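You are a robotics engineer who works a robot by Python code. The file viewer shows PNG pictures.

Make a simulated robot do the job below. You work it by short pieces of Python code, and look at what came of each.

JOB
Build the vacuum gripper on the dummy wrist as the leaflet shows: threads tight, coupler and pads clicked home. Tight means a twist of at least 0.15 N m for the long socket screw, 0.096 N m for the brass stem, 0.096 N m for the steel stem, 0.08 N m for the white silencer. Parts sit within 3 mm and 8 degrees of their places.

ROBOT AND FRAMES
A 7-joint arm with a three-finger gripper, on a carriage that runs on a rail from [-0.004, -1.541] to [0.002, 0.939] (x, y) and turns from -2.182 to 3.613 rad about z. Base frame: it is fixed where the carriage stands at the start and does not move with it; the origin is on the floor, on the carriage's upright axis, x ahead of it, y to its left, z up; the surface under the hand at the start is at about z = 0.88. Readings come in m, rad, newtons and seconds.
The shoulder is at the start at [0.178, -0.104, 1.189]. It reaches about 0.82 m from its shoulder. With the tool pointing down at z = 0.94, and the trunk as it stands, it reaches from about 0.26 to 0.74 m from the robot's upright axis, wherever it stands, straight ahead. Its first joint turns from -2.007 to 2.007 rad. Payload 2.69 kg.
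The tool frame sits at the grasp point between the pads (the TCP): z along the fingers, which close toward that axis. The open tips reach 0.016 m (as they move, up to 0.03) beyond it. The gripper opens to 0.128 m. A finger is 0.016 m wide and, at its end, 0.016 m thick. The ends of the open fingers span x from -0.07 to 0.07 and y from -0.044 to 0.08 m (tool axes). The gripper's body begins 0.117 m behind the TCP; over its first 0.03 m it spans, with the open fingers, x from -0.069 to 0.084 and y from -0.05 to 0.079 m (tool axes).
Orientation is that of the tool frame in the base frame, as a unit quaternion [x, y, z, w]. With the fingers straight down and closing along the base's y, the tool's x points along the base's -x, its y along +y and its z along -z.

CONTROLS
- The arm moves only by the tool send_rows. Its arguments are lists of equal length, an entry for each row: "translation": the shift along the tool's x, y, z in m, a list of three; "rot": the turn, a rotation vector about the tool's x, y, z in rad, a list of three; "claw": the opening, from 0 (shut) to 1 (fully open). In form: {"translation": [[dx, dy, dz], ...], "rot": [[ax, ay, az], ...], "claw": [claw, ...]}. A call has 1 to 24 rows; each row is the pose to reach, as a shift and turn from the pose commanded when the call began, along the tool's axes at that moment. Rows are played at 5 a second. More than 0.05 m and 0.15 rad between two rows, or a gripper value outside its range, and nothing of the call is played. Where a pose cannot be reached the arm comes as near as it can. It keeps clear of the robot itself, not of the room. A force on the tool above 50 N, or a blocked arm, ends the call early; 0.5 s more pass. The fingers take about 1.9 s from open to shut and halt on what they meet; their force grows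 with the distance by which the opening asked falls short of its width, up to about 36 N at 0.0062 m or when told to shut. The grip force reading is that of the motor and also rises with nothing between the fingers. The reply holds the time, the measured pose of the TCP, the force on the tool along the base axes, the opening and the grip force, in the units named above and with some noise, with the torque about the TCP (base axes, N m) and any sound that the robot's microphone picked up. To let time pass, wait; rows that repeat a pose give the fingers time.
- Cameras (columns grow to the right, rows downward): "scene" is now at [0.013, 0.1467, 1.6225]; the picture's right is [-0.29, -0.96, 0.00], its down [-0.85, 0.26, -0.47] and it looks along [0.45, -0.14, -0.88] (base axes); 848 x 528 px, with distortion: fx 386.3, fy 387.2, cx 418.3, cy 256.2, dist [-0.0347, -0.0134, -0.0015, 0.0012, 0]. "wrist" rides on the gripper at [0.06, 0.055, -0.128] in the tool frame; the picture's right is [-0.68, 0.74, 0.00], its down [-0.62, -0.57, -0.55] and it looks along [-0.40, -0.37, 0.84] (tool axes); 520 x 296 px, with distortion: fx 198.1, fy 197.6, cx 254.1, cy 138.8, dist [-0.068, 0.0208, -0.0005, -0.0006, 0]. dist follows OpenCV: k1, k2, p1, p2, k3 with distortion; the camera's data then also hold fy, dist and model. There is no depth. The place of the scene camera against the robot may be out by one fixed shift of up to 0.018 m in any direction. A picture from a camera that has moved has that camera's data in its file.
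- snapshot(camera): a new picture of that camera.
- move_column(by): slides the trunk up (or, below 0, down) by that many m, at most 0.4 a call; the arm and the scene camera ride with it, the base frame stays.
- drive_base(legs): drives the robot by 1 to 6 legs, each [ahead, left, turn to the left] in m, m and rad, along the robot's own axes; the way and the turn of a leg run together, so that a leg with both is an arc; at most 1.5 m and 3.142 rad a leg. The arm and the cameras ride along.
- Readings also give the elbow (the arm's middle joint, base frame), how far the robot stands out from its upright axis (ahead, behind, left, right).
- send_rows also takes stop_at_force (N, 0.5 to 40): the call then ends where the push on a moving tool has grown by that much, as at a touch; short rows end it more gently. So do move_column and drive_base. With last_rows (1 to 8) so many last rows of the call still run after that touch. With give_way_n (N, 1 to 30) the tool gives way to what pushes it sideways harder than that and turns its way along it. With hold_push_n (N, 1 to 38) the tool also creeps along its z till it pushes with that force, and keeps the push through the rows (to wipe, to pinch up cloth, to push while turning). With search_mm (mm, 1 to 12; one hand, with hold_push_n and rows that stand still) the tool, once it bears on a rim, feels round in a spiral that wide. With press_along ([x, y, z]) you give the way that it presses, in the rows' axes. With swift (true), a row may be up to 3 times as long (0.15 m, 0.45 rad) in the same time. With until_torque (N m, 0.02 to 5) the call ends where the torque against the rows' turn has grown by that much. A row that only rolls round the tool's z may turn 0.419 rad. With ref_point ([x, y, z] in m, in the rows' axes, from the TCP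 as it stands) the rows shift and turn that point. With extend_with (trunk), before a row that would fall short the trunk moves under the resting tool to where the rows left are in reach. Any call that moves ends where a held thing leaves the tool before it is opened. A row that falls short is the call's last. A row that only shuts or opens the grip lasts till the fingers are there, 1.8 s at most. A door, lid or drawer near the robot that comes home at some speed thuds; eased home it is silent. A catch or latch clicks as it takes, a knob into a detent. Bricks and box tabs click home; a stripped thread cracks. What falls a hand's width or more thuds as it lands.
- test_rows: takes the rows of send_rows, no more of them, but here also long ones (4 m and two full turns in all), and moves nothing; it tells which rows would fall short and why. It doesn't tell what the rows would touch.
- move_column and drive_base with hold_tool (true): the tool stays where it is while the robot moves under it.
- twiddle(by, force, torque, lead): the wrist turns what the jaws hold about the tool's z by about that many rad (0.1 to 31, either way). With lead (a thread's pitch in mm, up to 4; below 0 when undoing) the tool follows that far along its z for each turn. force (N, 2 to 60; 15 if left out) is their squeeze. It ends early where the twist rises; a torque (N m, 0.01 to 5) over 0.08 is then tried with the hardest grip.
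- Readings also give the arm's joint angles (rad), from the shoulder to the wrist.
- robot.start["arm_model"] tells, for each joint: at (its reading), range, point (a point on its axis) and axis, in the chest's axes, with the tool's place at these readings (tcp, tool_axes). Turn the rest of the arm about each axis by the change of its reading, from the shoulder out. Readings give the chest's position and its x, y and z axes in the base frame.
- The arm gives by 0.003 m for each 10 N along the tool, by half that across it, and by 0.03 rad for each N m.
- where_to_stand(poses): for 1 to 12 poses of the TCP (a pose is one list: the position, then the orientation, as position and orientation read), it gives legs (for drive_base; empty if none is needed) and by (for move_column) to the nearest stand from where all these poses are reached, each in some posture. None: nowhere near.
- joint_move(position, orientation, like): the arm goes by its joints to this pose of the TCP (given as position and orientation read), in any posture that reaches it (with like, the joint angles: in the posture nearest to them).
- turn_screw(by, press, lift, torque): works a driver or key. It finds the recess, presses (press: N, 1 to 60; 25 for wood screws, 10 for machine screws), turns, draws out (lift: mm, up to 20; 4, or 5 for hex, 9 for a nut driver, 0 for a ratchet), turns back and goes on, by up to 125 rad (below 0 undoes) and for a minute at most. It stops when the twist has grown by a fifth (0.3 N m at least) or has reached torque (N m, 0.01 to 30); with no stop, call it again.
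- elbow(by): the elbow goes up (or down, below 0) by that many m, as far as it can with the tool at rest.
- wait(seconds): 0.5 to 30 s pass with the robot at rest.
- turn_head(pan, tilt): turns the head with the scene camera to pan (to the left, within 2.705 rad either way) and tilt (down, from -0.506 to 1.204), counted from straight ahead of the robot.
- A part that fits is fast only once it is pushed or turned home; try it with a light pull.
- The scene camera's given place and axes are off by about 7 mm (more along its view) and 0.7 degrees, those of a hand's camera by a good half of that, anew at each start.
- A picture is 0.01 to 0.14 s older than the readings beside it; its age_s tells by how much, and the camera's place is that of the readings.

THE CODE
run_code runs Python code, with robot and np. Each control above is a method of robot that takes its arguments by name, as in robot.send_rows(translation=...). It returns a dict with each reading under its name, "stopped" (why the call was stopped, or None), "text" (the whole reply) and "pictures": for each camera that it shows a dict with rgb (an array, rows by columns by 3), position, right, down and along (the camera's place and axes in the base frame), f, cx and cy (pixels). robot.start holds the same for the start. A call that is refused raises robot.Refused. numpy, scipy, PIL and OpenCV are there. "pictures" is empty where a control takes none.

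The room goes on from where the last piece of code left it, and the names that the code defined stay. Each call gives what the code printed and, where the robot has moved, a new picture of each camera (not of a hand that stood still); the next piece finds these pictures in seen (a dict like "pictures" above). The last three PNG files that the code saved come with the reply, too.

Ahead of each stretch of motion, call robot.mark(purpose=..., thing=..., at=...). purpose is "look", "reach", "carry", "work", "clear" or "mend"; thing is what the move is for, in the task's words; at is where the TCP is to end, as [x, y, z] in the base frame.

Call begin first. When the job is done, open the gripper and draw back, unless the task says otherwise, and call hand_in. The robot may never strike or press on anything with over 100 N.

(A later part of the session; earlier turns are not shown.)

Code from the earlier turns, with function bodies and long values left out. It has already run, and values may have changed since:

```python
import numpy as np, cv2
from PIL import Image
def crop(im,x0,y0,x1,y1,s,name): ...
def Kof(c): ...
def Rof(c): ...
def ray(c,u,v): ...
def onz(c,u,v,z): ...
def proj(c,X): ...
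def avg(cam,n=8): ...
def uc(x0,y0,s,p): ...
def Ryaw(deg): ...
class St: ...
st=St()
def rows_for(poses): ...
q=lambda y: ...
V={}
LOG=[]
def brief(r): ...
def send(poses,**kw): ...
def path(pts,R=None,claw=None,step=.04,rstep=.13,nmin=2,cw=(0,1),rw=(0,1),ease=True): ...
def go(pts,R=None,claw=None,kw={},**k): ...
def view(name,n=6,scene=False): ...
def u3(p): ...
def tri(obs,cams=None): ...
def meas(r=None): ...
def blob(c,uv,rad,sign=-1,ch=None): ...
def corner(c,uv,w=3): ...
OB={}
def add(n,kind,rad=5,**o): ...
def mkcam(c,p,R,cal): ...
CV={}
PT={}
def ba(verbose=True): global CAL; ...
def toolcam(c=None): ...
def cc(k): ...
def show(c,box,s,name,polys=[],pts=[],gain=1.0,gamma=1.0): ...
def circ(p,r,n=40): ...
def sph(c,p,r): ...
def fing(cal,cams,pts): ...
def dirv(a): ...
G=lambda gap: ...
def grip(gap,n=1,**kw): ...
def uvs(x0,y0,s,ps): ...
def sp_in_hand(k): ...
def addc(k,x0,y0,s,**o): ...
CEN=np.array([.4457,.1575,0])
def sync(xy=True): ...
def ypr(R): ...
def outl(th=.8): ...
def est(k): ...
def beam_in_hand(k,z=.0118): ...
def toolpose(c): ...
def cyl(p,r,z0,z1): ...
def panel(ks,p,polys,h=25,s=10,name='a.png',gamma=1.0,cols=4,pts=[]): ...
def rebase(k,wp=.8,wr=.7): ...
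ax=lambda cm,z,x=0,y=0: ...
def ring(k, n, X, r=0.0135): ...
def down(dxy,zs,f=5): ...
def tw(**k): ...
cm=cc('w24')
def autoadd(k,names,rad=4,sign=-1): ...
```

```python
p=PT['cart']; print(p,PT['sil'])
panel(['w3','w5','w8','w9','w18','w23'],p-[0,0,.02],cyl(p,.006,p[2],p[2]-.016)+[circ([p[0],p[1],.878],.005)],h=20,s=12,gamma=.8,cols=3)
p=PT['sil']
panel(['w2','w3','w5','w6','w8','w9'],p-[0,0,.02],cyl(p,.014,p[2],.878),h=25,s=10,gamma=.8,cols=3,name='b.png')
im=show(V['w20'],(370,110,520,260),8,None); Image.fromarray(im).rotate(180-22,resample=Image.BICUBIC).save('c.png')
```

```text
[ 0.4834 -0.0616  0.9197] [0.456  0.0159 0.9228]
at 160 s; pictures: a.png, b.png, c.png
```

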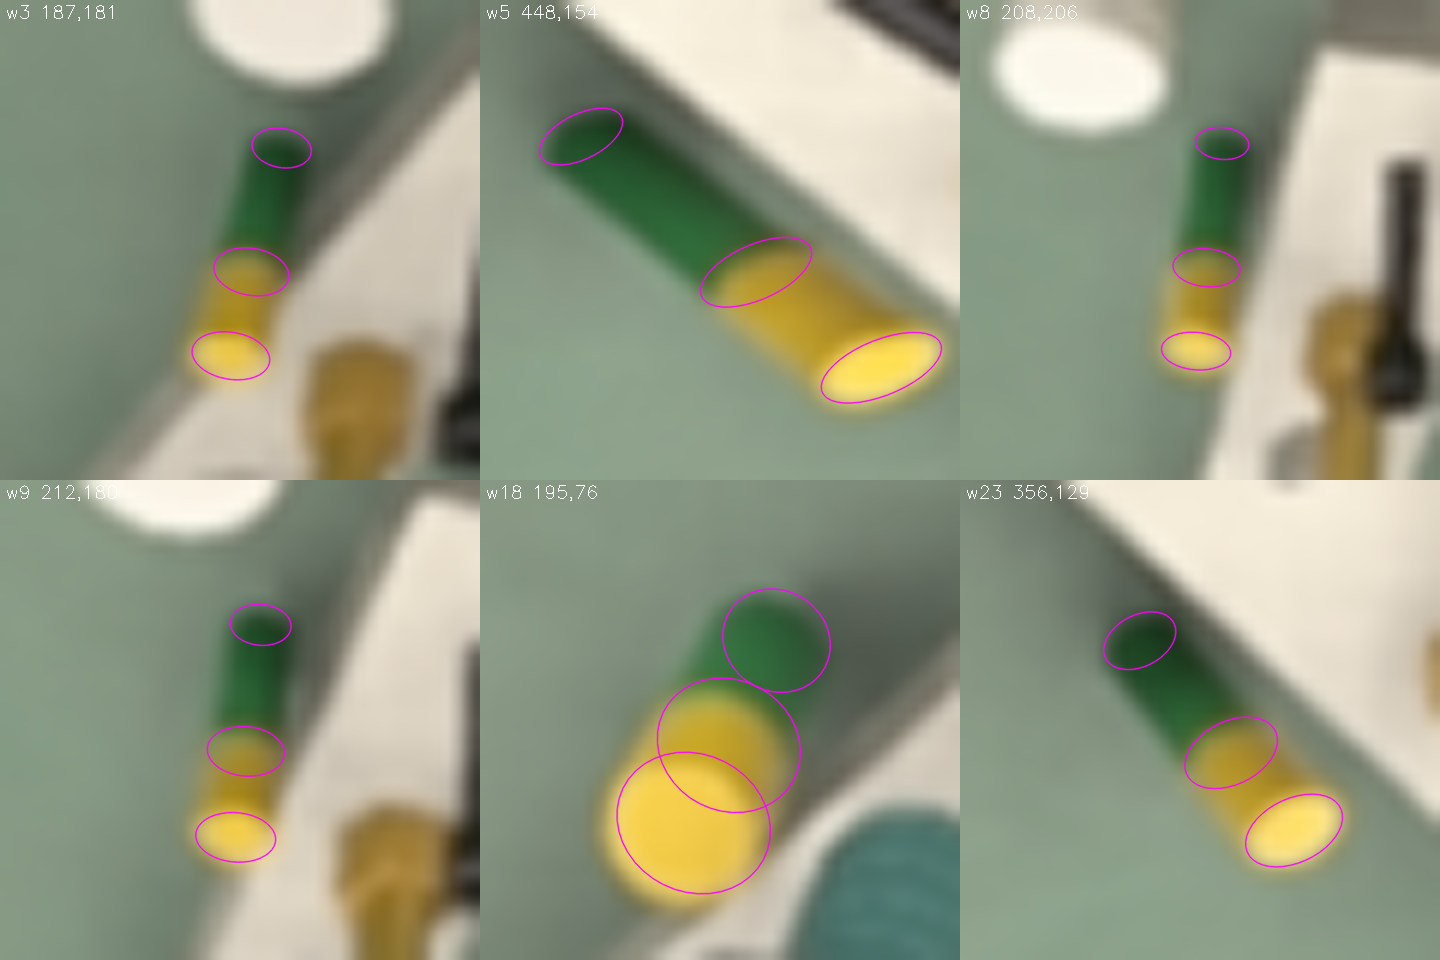

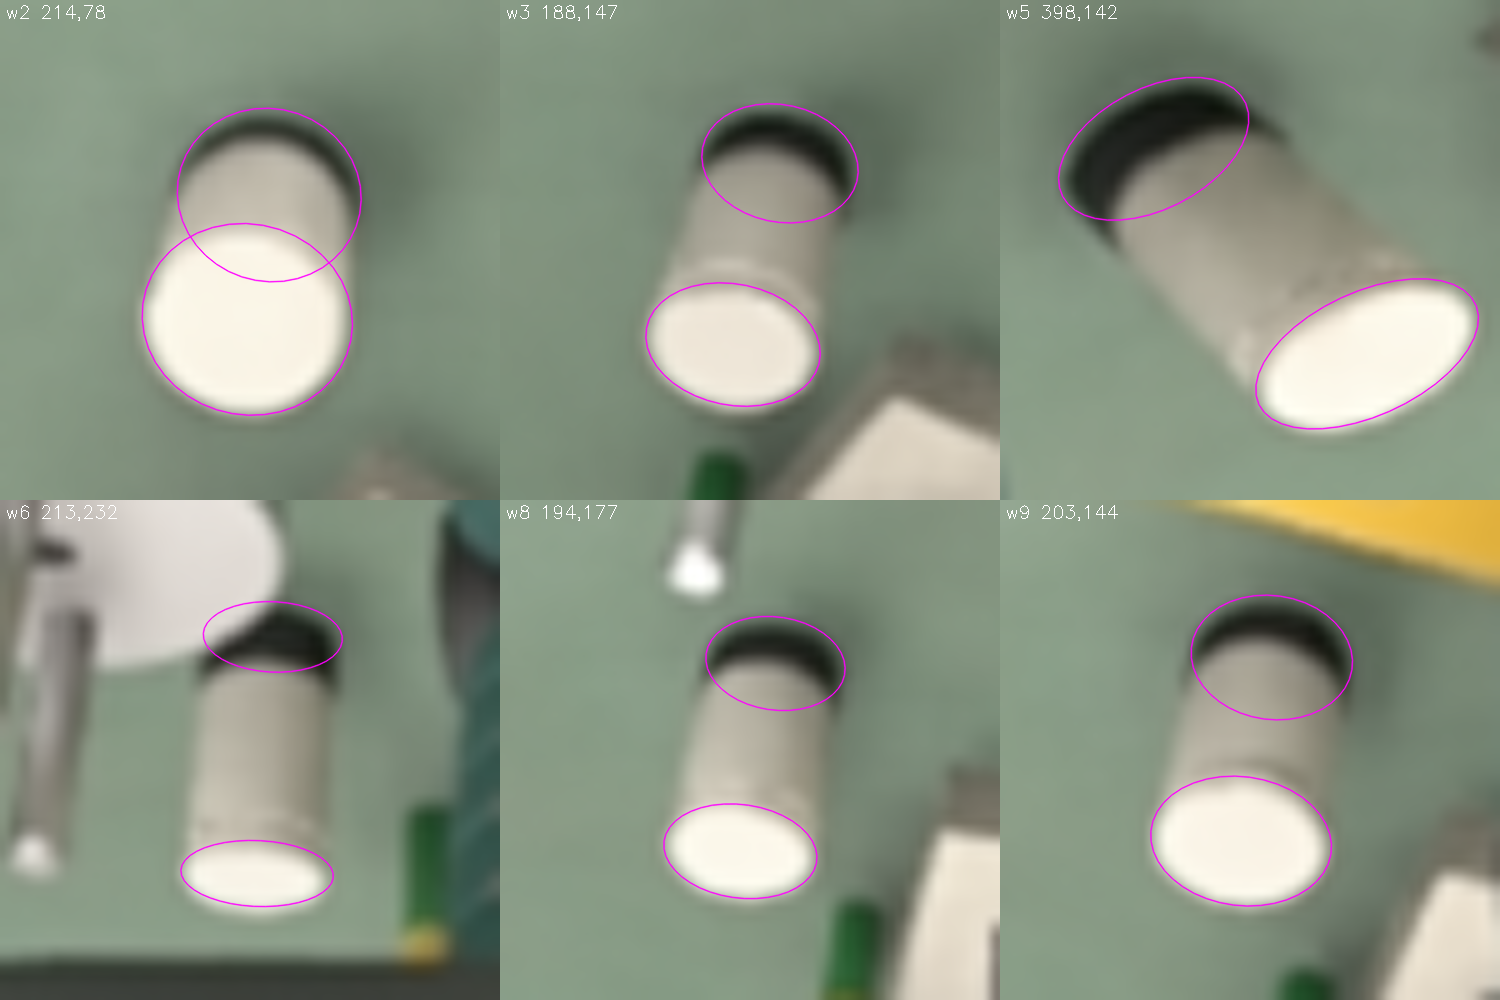

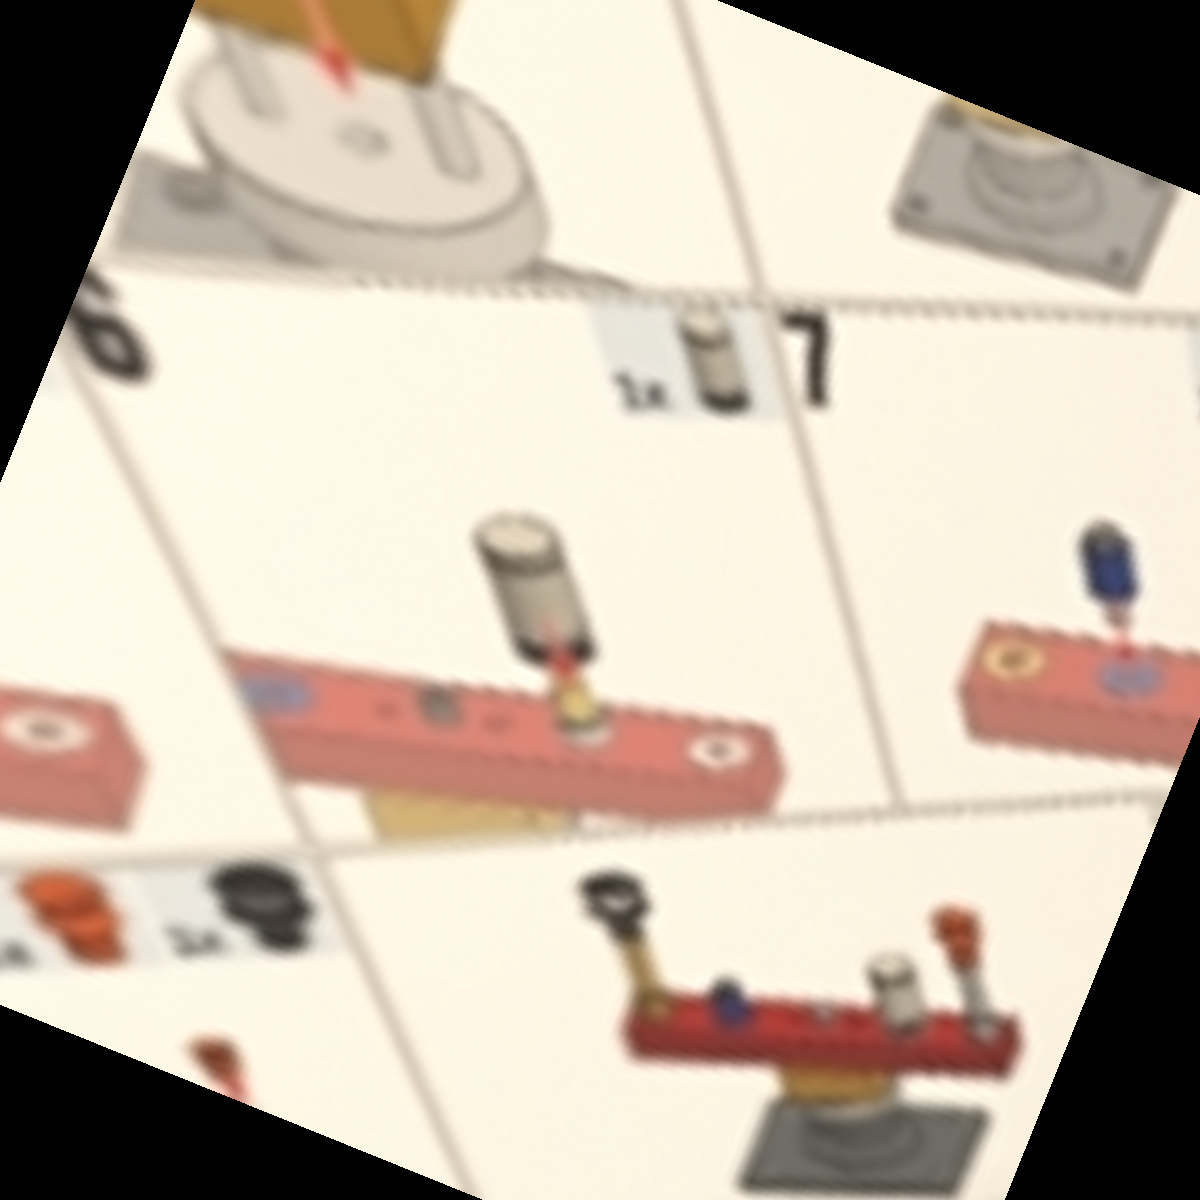

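```python
rebase('w24',1,1)
robot.mark(purpose='reach',thing='green and yellow cartridge',at=[.4835,-.0619,.935])
go([[.4455,.158,1.03],[.455,.09,1.045],[.475,-.02,1.02],[.4835,-.0619,.985]],-66.5,claw=G(.028),rw=(.1,.9))
c=view('w25'); cm=cc('w25'); print(cm['tp'],ypr(cm['tR']))
p=PT['cart']
show(cm,(160,20,360,200),6,'a.png',cyl(p,.006,p[2],p[2]-.016)+[circ([p[0],p[1],.878],.005)],pts=[PT[n] for n in ['rk3','rk4','sil']])
```

```text
rebased [0.4455 0.1587 1.0133] [-34.38  -0.54  -0.16]
t 162.4 p [ 0.484  -0.0632  0.9837] ypr [-66.59  -0.1    0.06] F [0.4, 0.9, 0.7] T [-0.01, -0.04, 0.02] gap 0.0289 gf 0.0 stopped None
    joint angles: [-0.017, 0.258, 0.396, 2.306, -0.129, 0.504, 0.794]
    joints allow a turn about the tool's z of: [2.443, -4.014]
[ 0.4835 -0.0627  0.9843] [-66.61  -0.11   0.07]
at 162 s; pictures: scene, wrist, a.png
```

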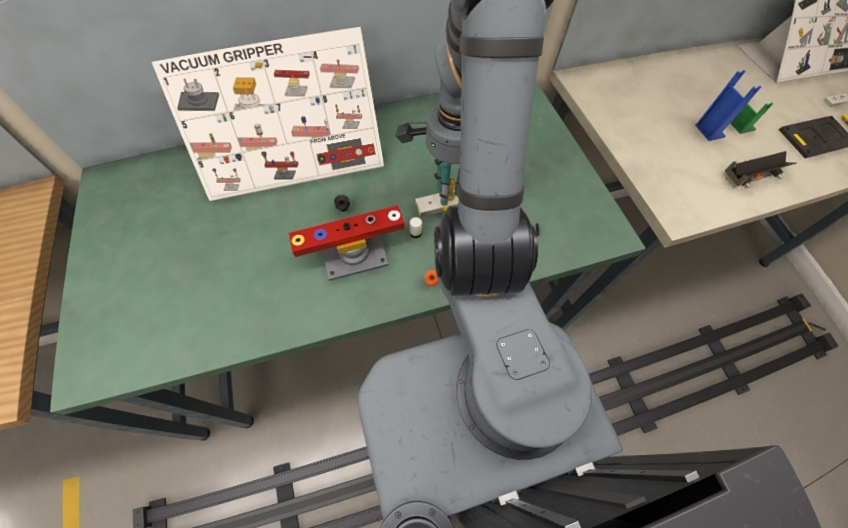

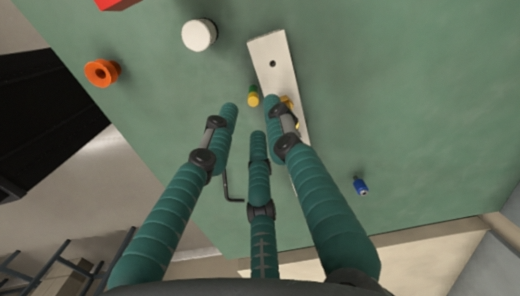

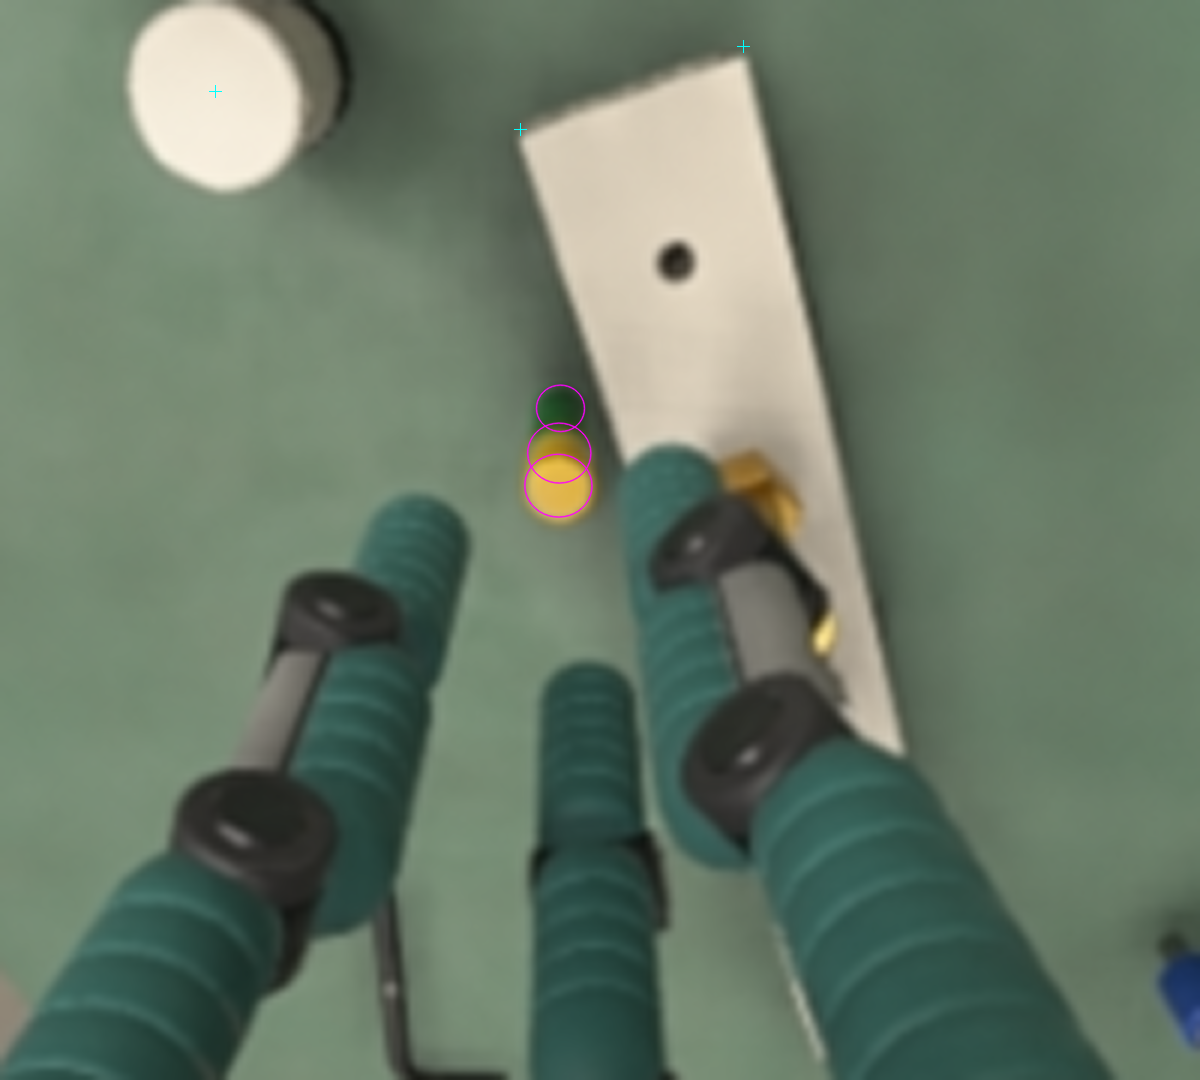

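```python
addc('w25',160,20,6,cart=(559,489),sil=(216,95),rk3=(520,137),rk4=(747,55))
rebase('w25',.6,.5)
go([.4834,-.0620,.935],-66.5,claw=G(.024),step=.016)
c=view('w26'); tc=toolcam(c); cm=cc('w26')
uv=blob(c,tuple(proj(cm,PT['cart'])[0]),11,1,[.5,.5,0]); X=onz(tc,*uv,cm['tp'][2]-.920); print(cm['tp'],X)
show(tc,(215,80,295,160),10,'a.png',cyl([0,0],.006,cm['tp'][2]-.920,cm['tp'][2]-.904)+[circ([0,0,cm['tp'][2]-.878],.005)])
if np.linalg.norm(cm['tp'][:2]-[.4834,-.0620])<.0015:
    grip(.008); c=view('w27'); tc=toolcam(c); cm=cc('w27'); print(cm['tp'])
    show(tc,(215,80,295,160),10,'b.png',cyl([0,0],.006,cm['tp'][2]-.920,cm['tp'][2]-.904)+[circ([0,0,cm['tp'][2]-.878],.005)])
```

```text
rebased [ 0.4836 -0.0625  0.9844] [-66.55  -0.05   0.03]
t 163.6 p [ 0.4828 -0.06    0.9341] ypr [-66.49  -0.16  -0.03] F [-0.1, -0.4, -0.3] T [0.02, 0.0, 0.01] gap 0.0248 gf 0.0 stopped None
    joint angles: [-0.04, 0.284, 0.567, 2.335, -0.073, 0.276, 0.852]
    joints allow a turn about the tool's z of: [2.443, -4.189]
[ 0.4826 -0.06    0.9345] [-0.0007 -0.0029  0.0145]
at 164 s; pictures: scene, wrist, a.png
```

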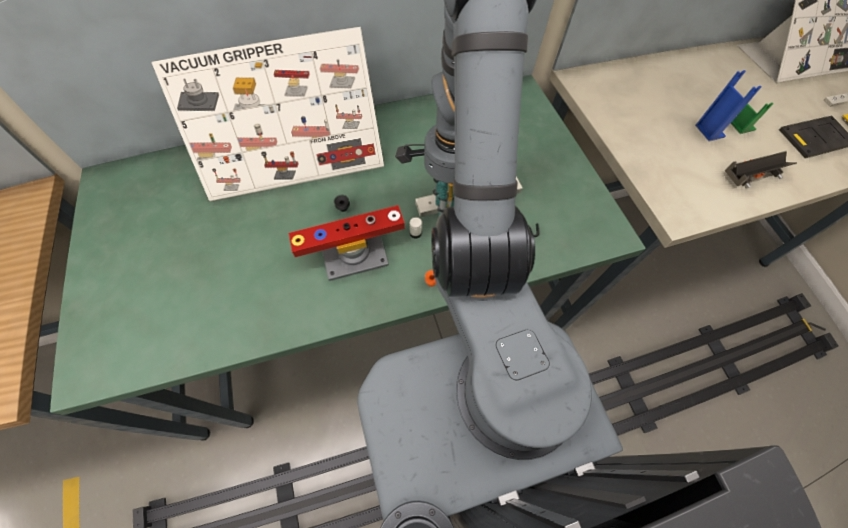

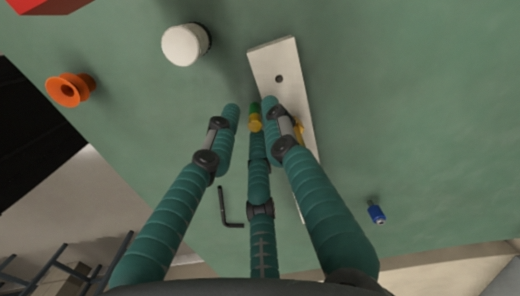

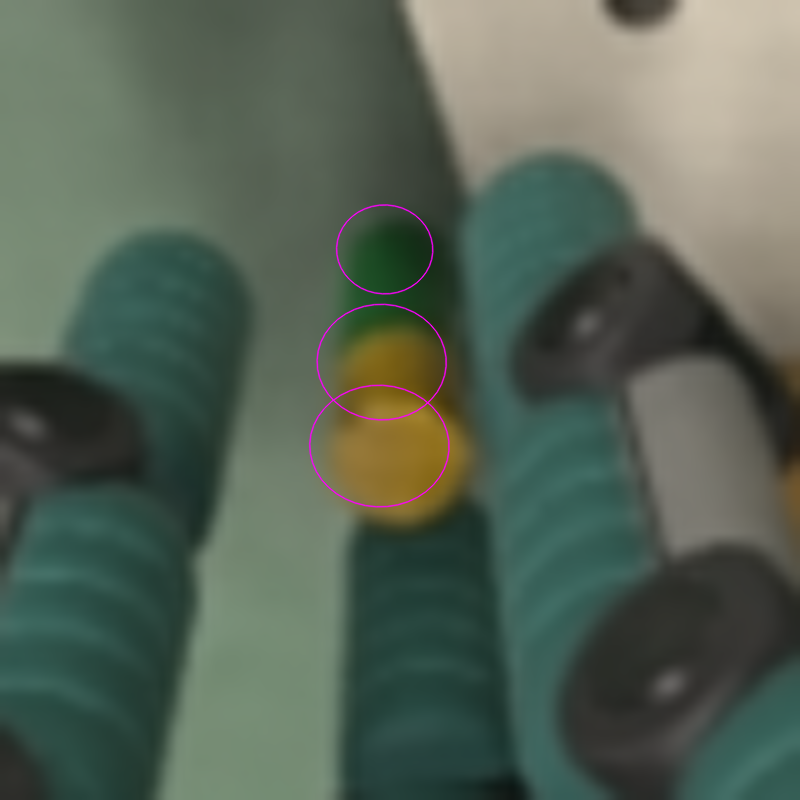

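```python
send([(st.p+[.0009,-.0017,0],st.R,G(.020))]*2)
p,_=meas()
if np.linalg.norm(p[:2]-[.4836,-.0620])<.0018:
    grip(.007)
c=view('w27'); tc=toolcam(c); cm=cc('w27'); print(cm['tp'])
show(tc,(215,80,295,160),10,'b.png',cyl([0,0],.006,cm['tp'][2]-.920,cm['tp'][2]-.904)+[circ([0,0,cm['tp'][2]-.878],.005)],gamma=.7)
```

```text
t 164.1 p [ 0.4829 -0.064   0.9343] ypr [-66.49  -0.1    0.06] F [0.0, -0.1, 0.6] T [0.01, 0.01, 0.0] gap 0.0195 gf 0.0 stopped None
    joint angles: [-0.035, 0.283, 0.567, 2.328, -0.075, 0.281, 0.845]
    joints allow a turn about the tool's z of: [2.443, -4.189]
[ 0.4833 -0.0635  0.9346]
at 164 s; pictures: scene, wrist, b.png
```

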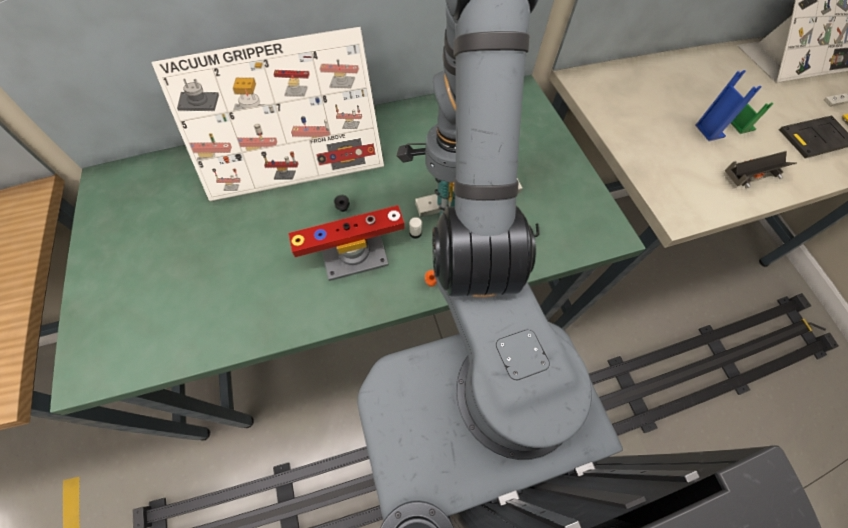

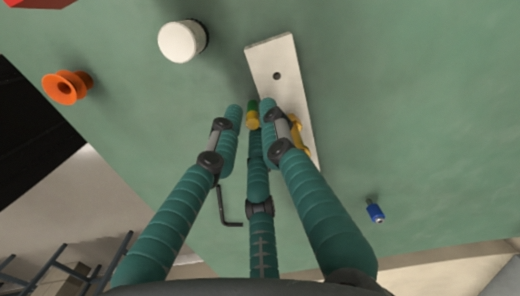

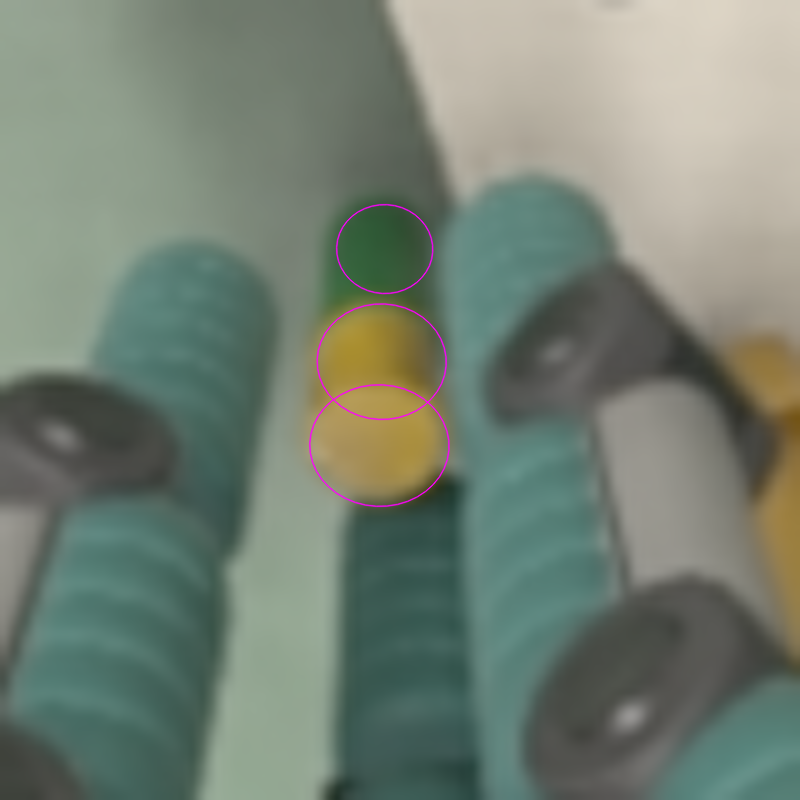

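```python
r=grip(.006)
assert r['finger_gap']>.009
robot.mark(purpose='carry',thing='green and yellow cartridge',at=[.4455,.1097,1.021])
p0=st.p.copy()
go([p0+[0,0,.02],p0+[-.003,.006,.06],[.465,.02,1.055],[.448,.095,1.066],[.4455,.1097,1.056]],-45,step=.03,rw=(.3,.9))
c=view('w28'); cm=cc('w28'); print(cm['tp'],ypr(cm['tR']))
show(cm,(205,60,295,150),11,'a.png',[circ(ax(cm,.0566),.005),circ([.4455,.1097,.990],.006),circ([.4455,.1097,.990],.009)],gamma=.7)
crop(c['rgb'],0,0,520,296,3,'b.png')
```

```text
t 164.9 p [ 0.4829 -0.0641  0.9343] ypr [-66.49  -0.1    0.06] F [-0.2, 0.0, 0.0] T [0.0, 0.02, 0.01] gap 0.0114 gf 24.4 stopped None
    mean force: [0.29, 0.04, -0.23]
    joint angles: [-0.033, 0.283, 0.569, 2.328, -0.073, 0.281, 0.843]
    joints allow a turn about the tool's z of: [2.443, -4.189]
t 167.8 p [0.4442 0.1113 1.0577] ypr [-45.18   0.04   0.11] F [0.3, -0.1, 0.3] T [0.0, 0.0, 0.03] gap 0.0114 gf 23.7 stopped None
    joint angles: [-0.33, 0.086, 0.103, 2.33, -0.211, 0.822, 0.813]
    joints allow a turn about the tool's z of: [2.443, -4.189]
[0.4439 0.1104 1.0577] [-45.19   0.11   0.12]
at 168 s; pictures: scene, wrist, a.png, b.png
```

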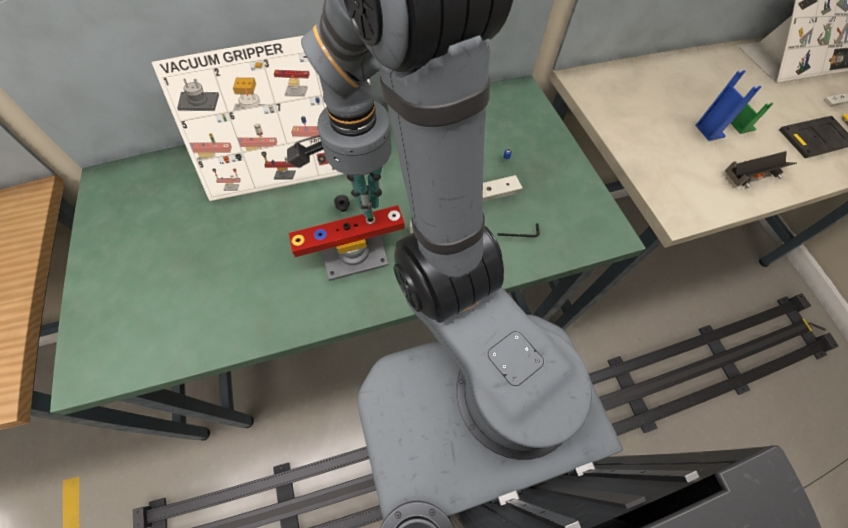

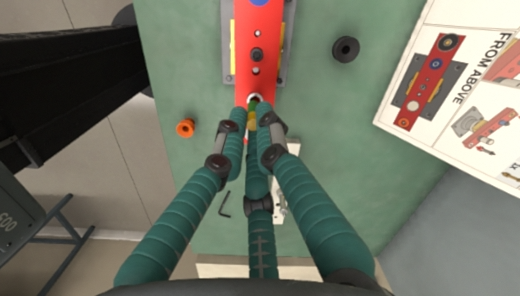

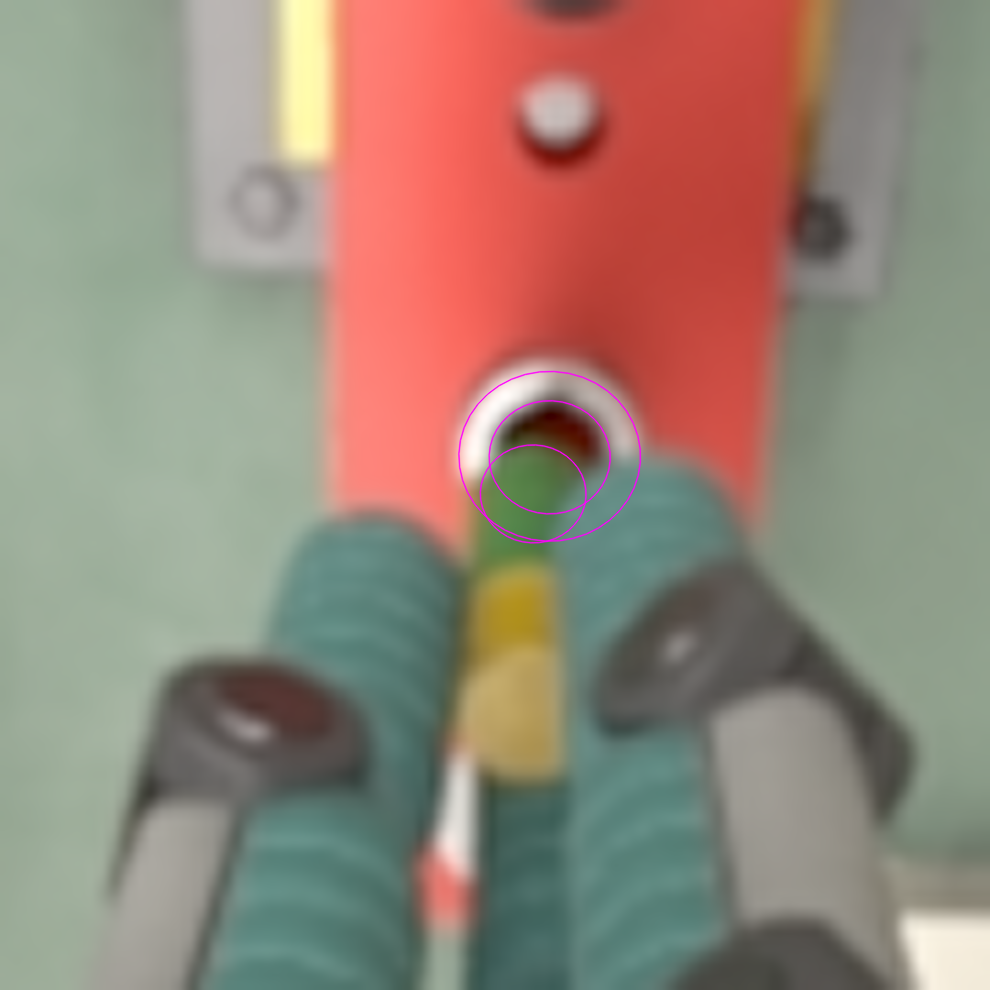

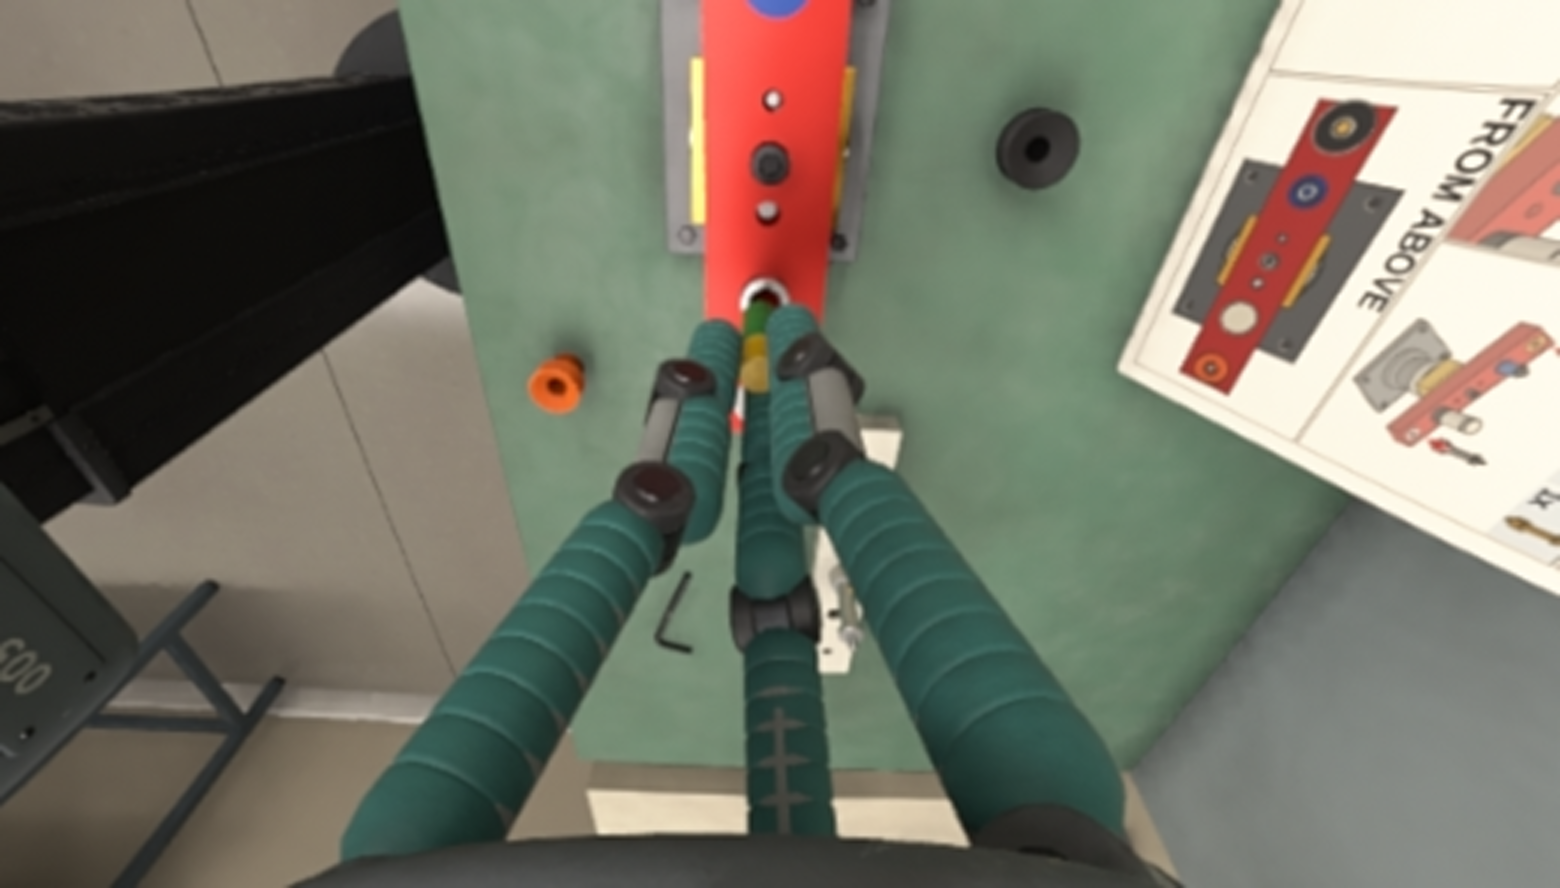

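```python
st.p[2]=1.057
r=down([.0013,-.0009],[1.054,1.052,1.050,1.049])
c=view('w29'); cm=cc('w29'); print(cm['tp'],ypr(cm['tR']))
show(cm,(225,75,285,135),16,'a.png',[circ(ax(cm,.0566),.005),circ([.4455,.1097,.990],.006),circ([.4455,.1097,.990],.009)],gamma=.7)
```

```text
t 168.8 p [0.4465 0.1092 1.0491] ypr [-45.18   0.15   0.06] F [0.2, 0.2, 0.5] T [-0.02, 0.03, 0.03] gap 0.0114 gf 23.5 stopped None
    joint angles: [-0.33, 0.091, 0.129, 2.34, -0.199, 0.78, 0.82]
    joints allow a turn about the tool's z of: [2.443, -4.189]
[0.4458 0.1096 1.0485] [-45.14   0.14   0.1 ]
at 169 s; pictures: scene, wrist, a.png
```

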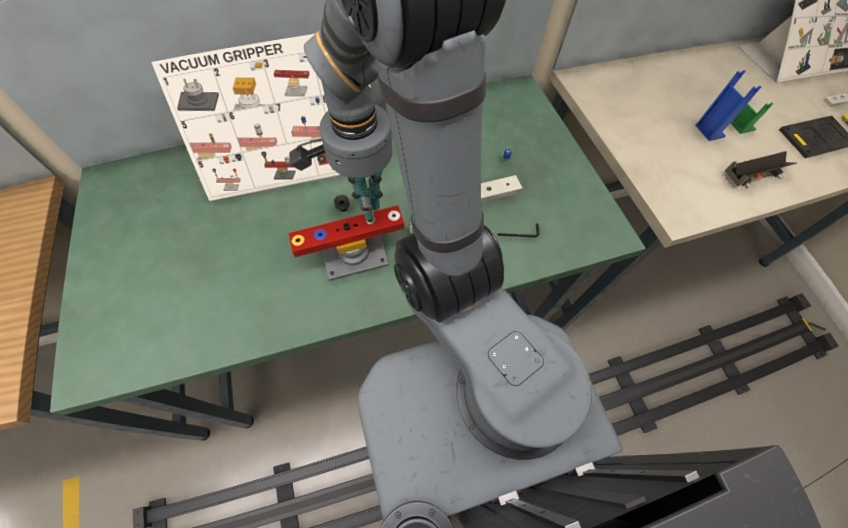

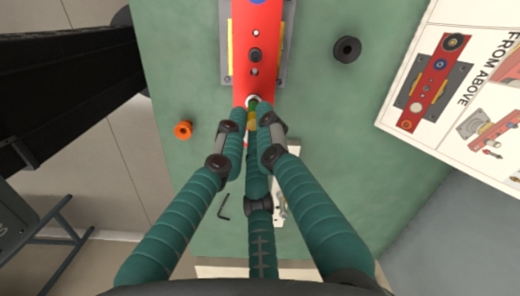

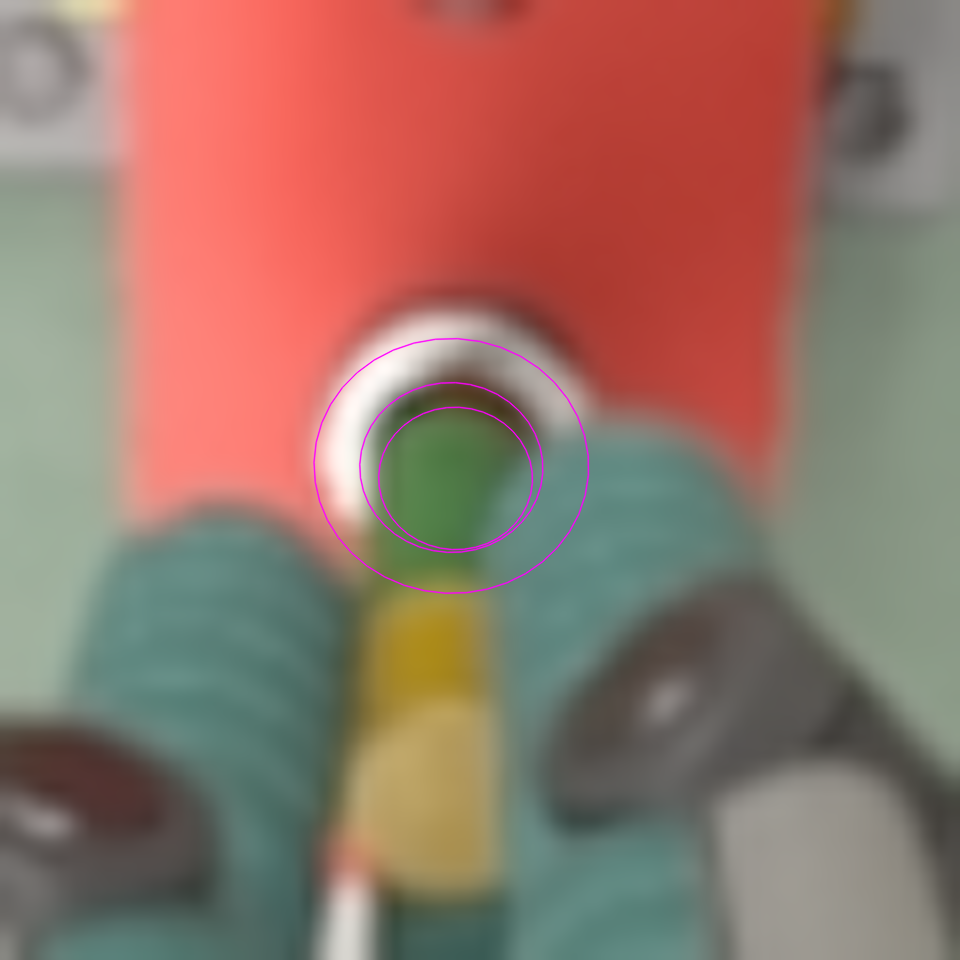

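```python
r=down([0,.0003],[1.047,1.045,1.043,1.040,1.036,1.032,1.028,1.025,1.023,1.021,1.019,1.017,1.015],4)
c=view('w30'); cm=cc('w30'); print(cm['tp'],ypr(cm['tR']))
show(cm,(225,85,285,145),16,'a.png',[circ([.4455,.1097,.990],.009)],gamma=.7)
```

```text
t 171.8 p [0.4466 0.1094 1.0207] ypr [-45.18   0.19   0.17] F [-1.1, 2.4, 0.6] T [0.06, 0.07, 0.01] gap 0.0114 gf 24.1 stopped stopped in row 12: the force on the tool changed by as much as was asked; the commanded pose now lies on the row's line, as far along as the tool got
    joint angles: [-0.335, 0.101, 0.213, 2.389, -0.15, 0.625, 0.85]
    joints allow a turn about the tool's z of: [2.443, -4.189]
    stopped in row 12: the force on the tool changed by as much as was asked; the commanded pose now lies on the row's line, as far along as the tool got
[0.4467 0.1094 1.0209] [-45.2    0.21   0.19]
at 172 s; pictures: scene, wrist, a.png
```

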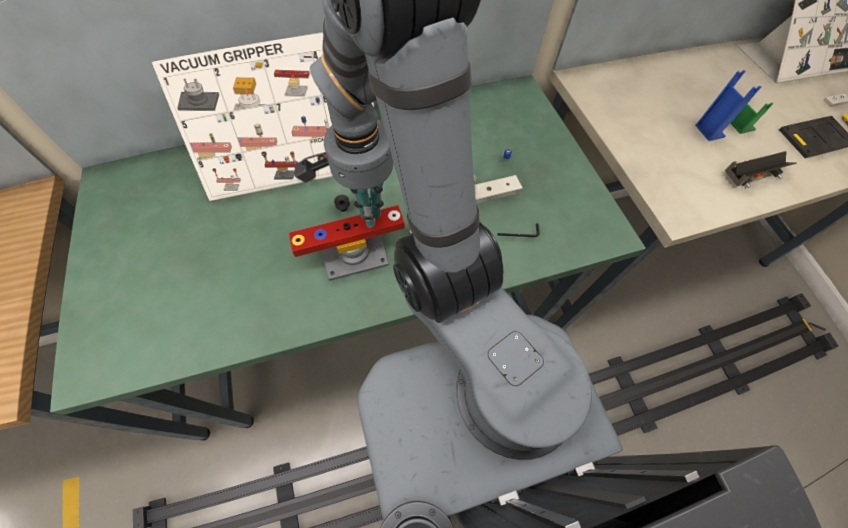

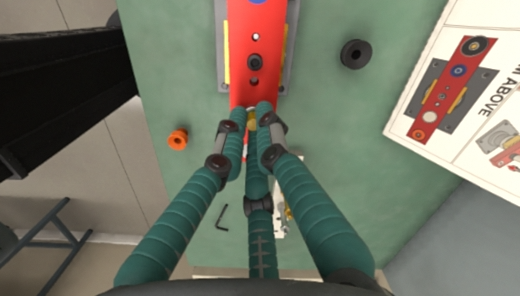

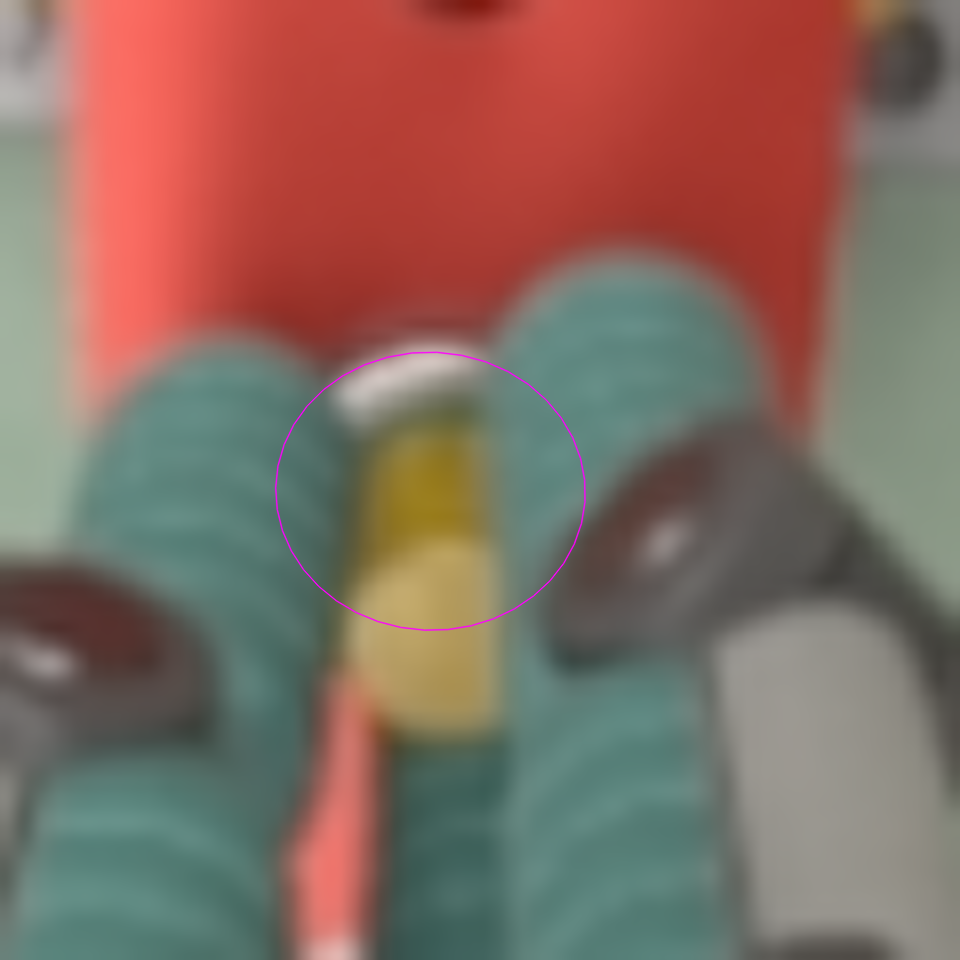

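```python
robot.mark(purpose='clear',thing='green and yellow cartridge',at=[.4466,.109,1.045])
grip(.022)
robot.mark(purpose='reach',thing='white silencer',at=[.456,.0159,.933])
st.p[:2]=(st.p[:2]+meas()[0][:2])/2
go([[.4466,.108,1.04],[.449,.085,1.05],[.4545,.03,1.035],[.456,.0159,1.0]],-51.5,claw=G(.042),step=.03)
c=view('w31'); cm=cc('w31'); print(cm['tp'],ypr(cm['tR']))
p=PT['sil']
show(cm,(130,0,390,220),5,'a.png',cyl(p,.0135,p[2],.878)+cyl([.4455,.1097],.006,.990,1.006))
```

```text
t 172.4 p [0.4472 0.1089 1.0213] ypr [-45.18  -0.03  -0.36] F [-0.1, 0.2, 0.3] T [-0.02, 0.03, -0.01] gap 0.0214 gf 0.1 stopped None
    mean force: [-0.68, 0.73, 0.47]
    joint angles: [-0.339, 0.105, 0.216, 2.382, -0.166, 0.634, 0.862]
    joints allow a turn about the tool's z of: [2.443, -4.189]
t 174.3 p [0.4566 0.015  0.9983] ypr [-51.54   0.15   0.05] F [0.6, -0.4, -0.1] T [-0.01, -0.02, -0.01] gap 0.043 gf 0.2 stopped None
    joint angles: [-0.147, 0.18, 0.276, 2.438, -0.124, 0.496, 0.737]
    joints allow a turn about the tool's z of: [2.443, -4.014]
[0.4563 0.0152 0.9979] [-51.51   0.11   0.04]
at 174 s; pictures: scene, wrist, a.png
```

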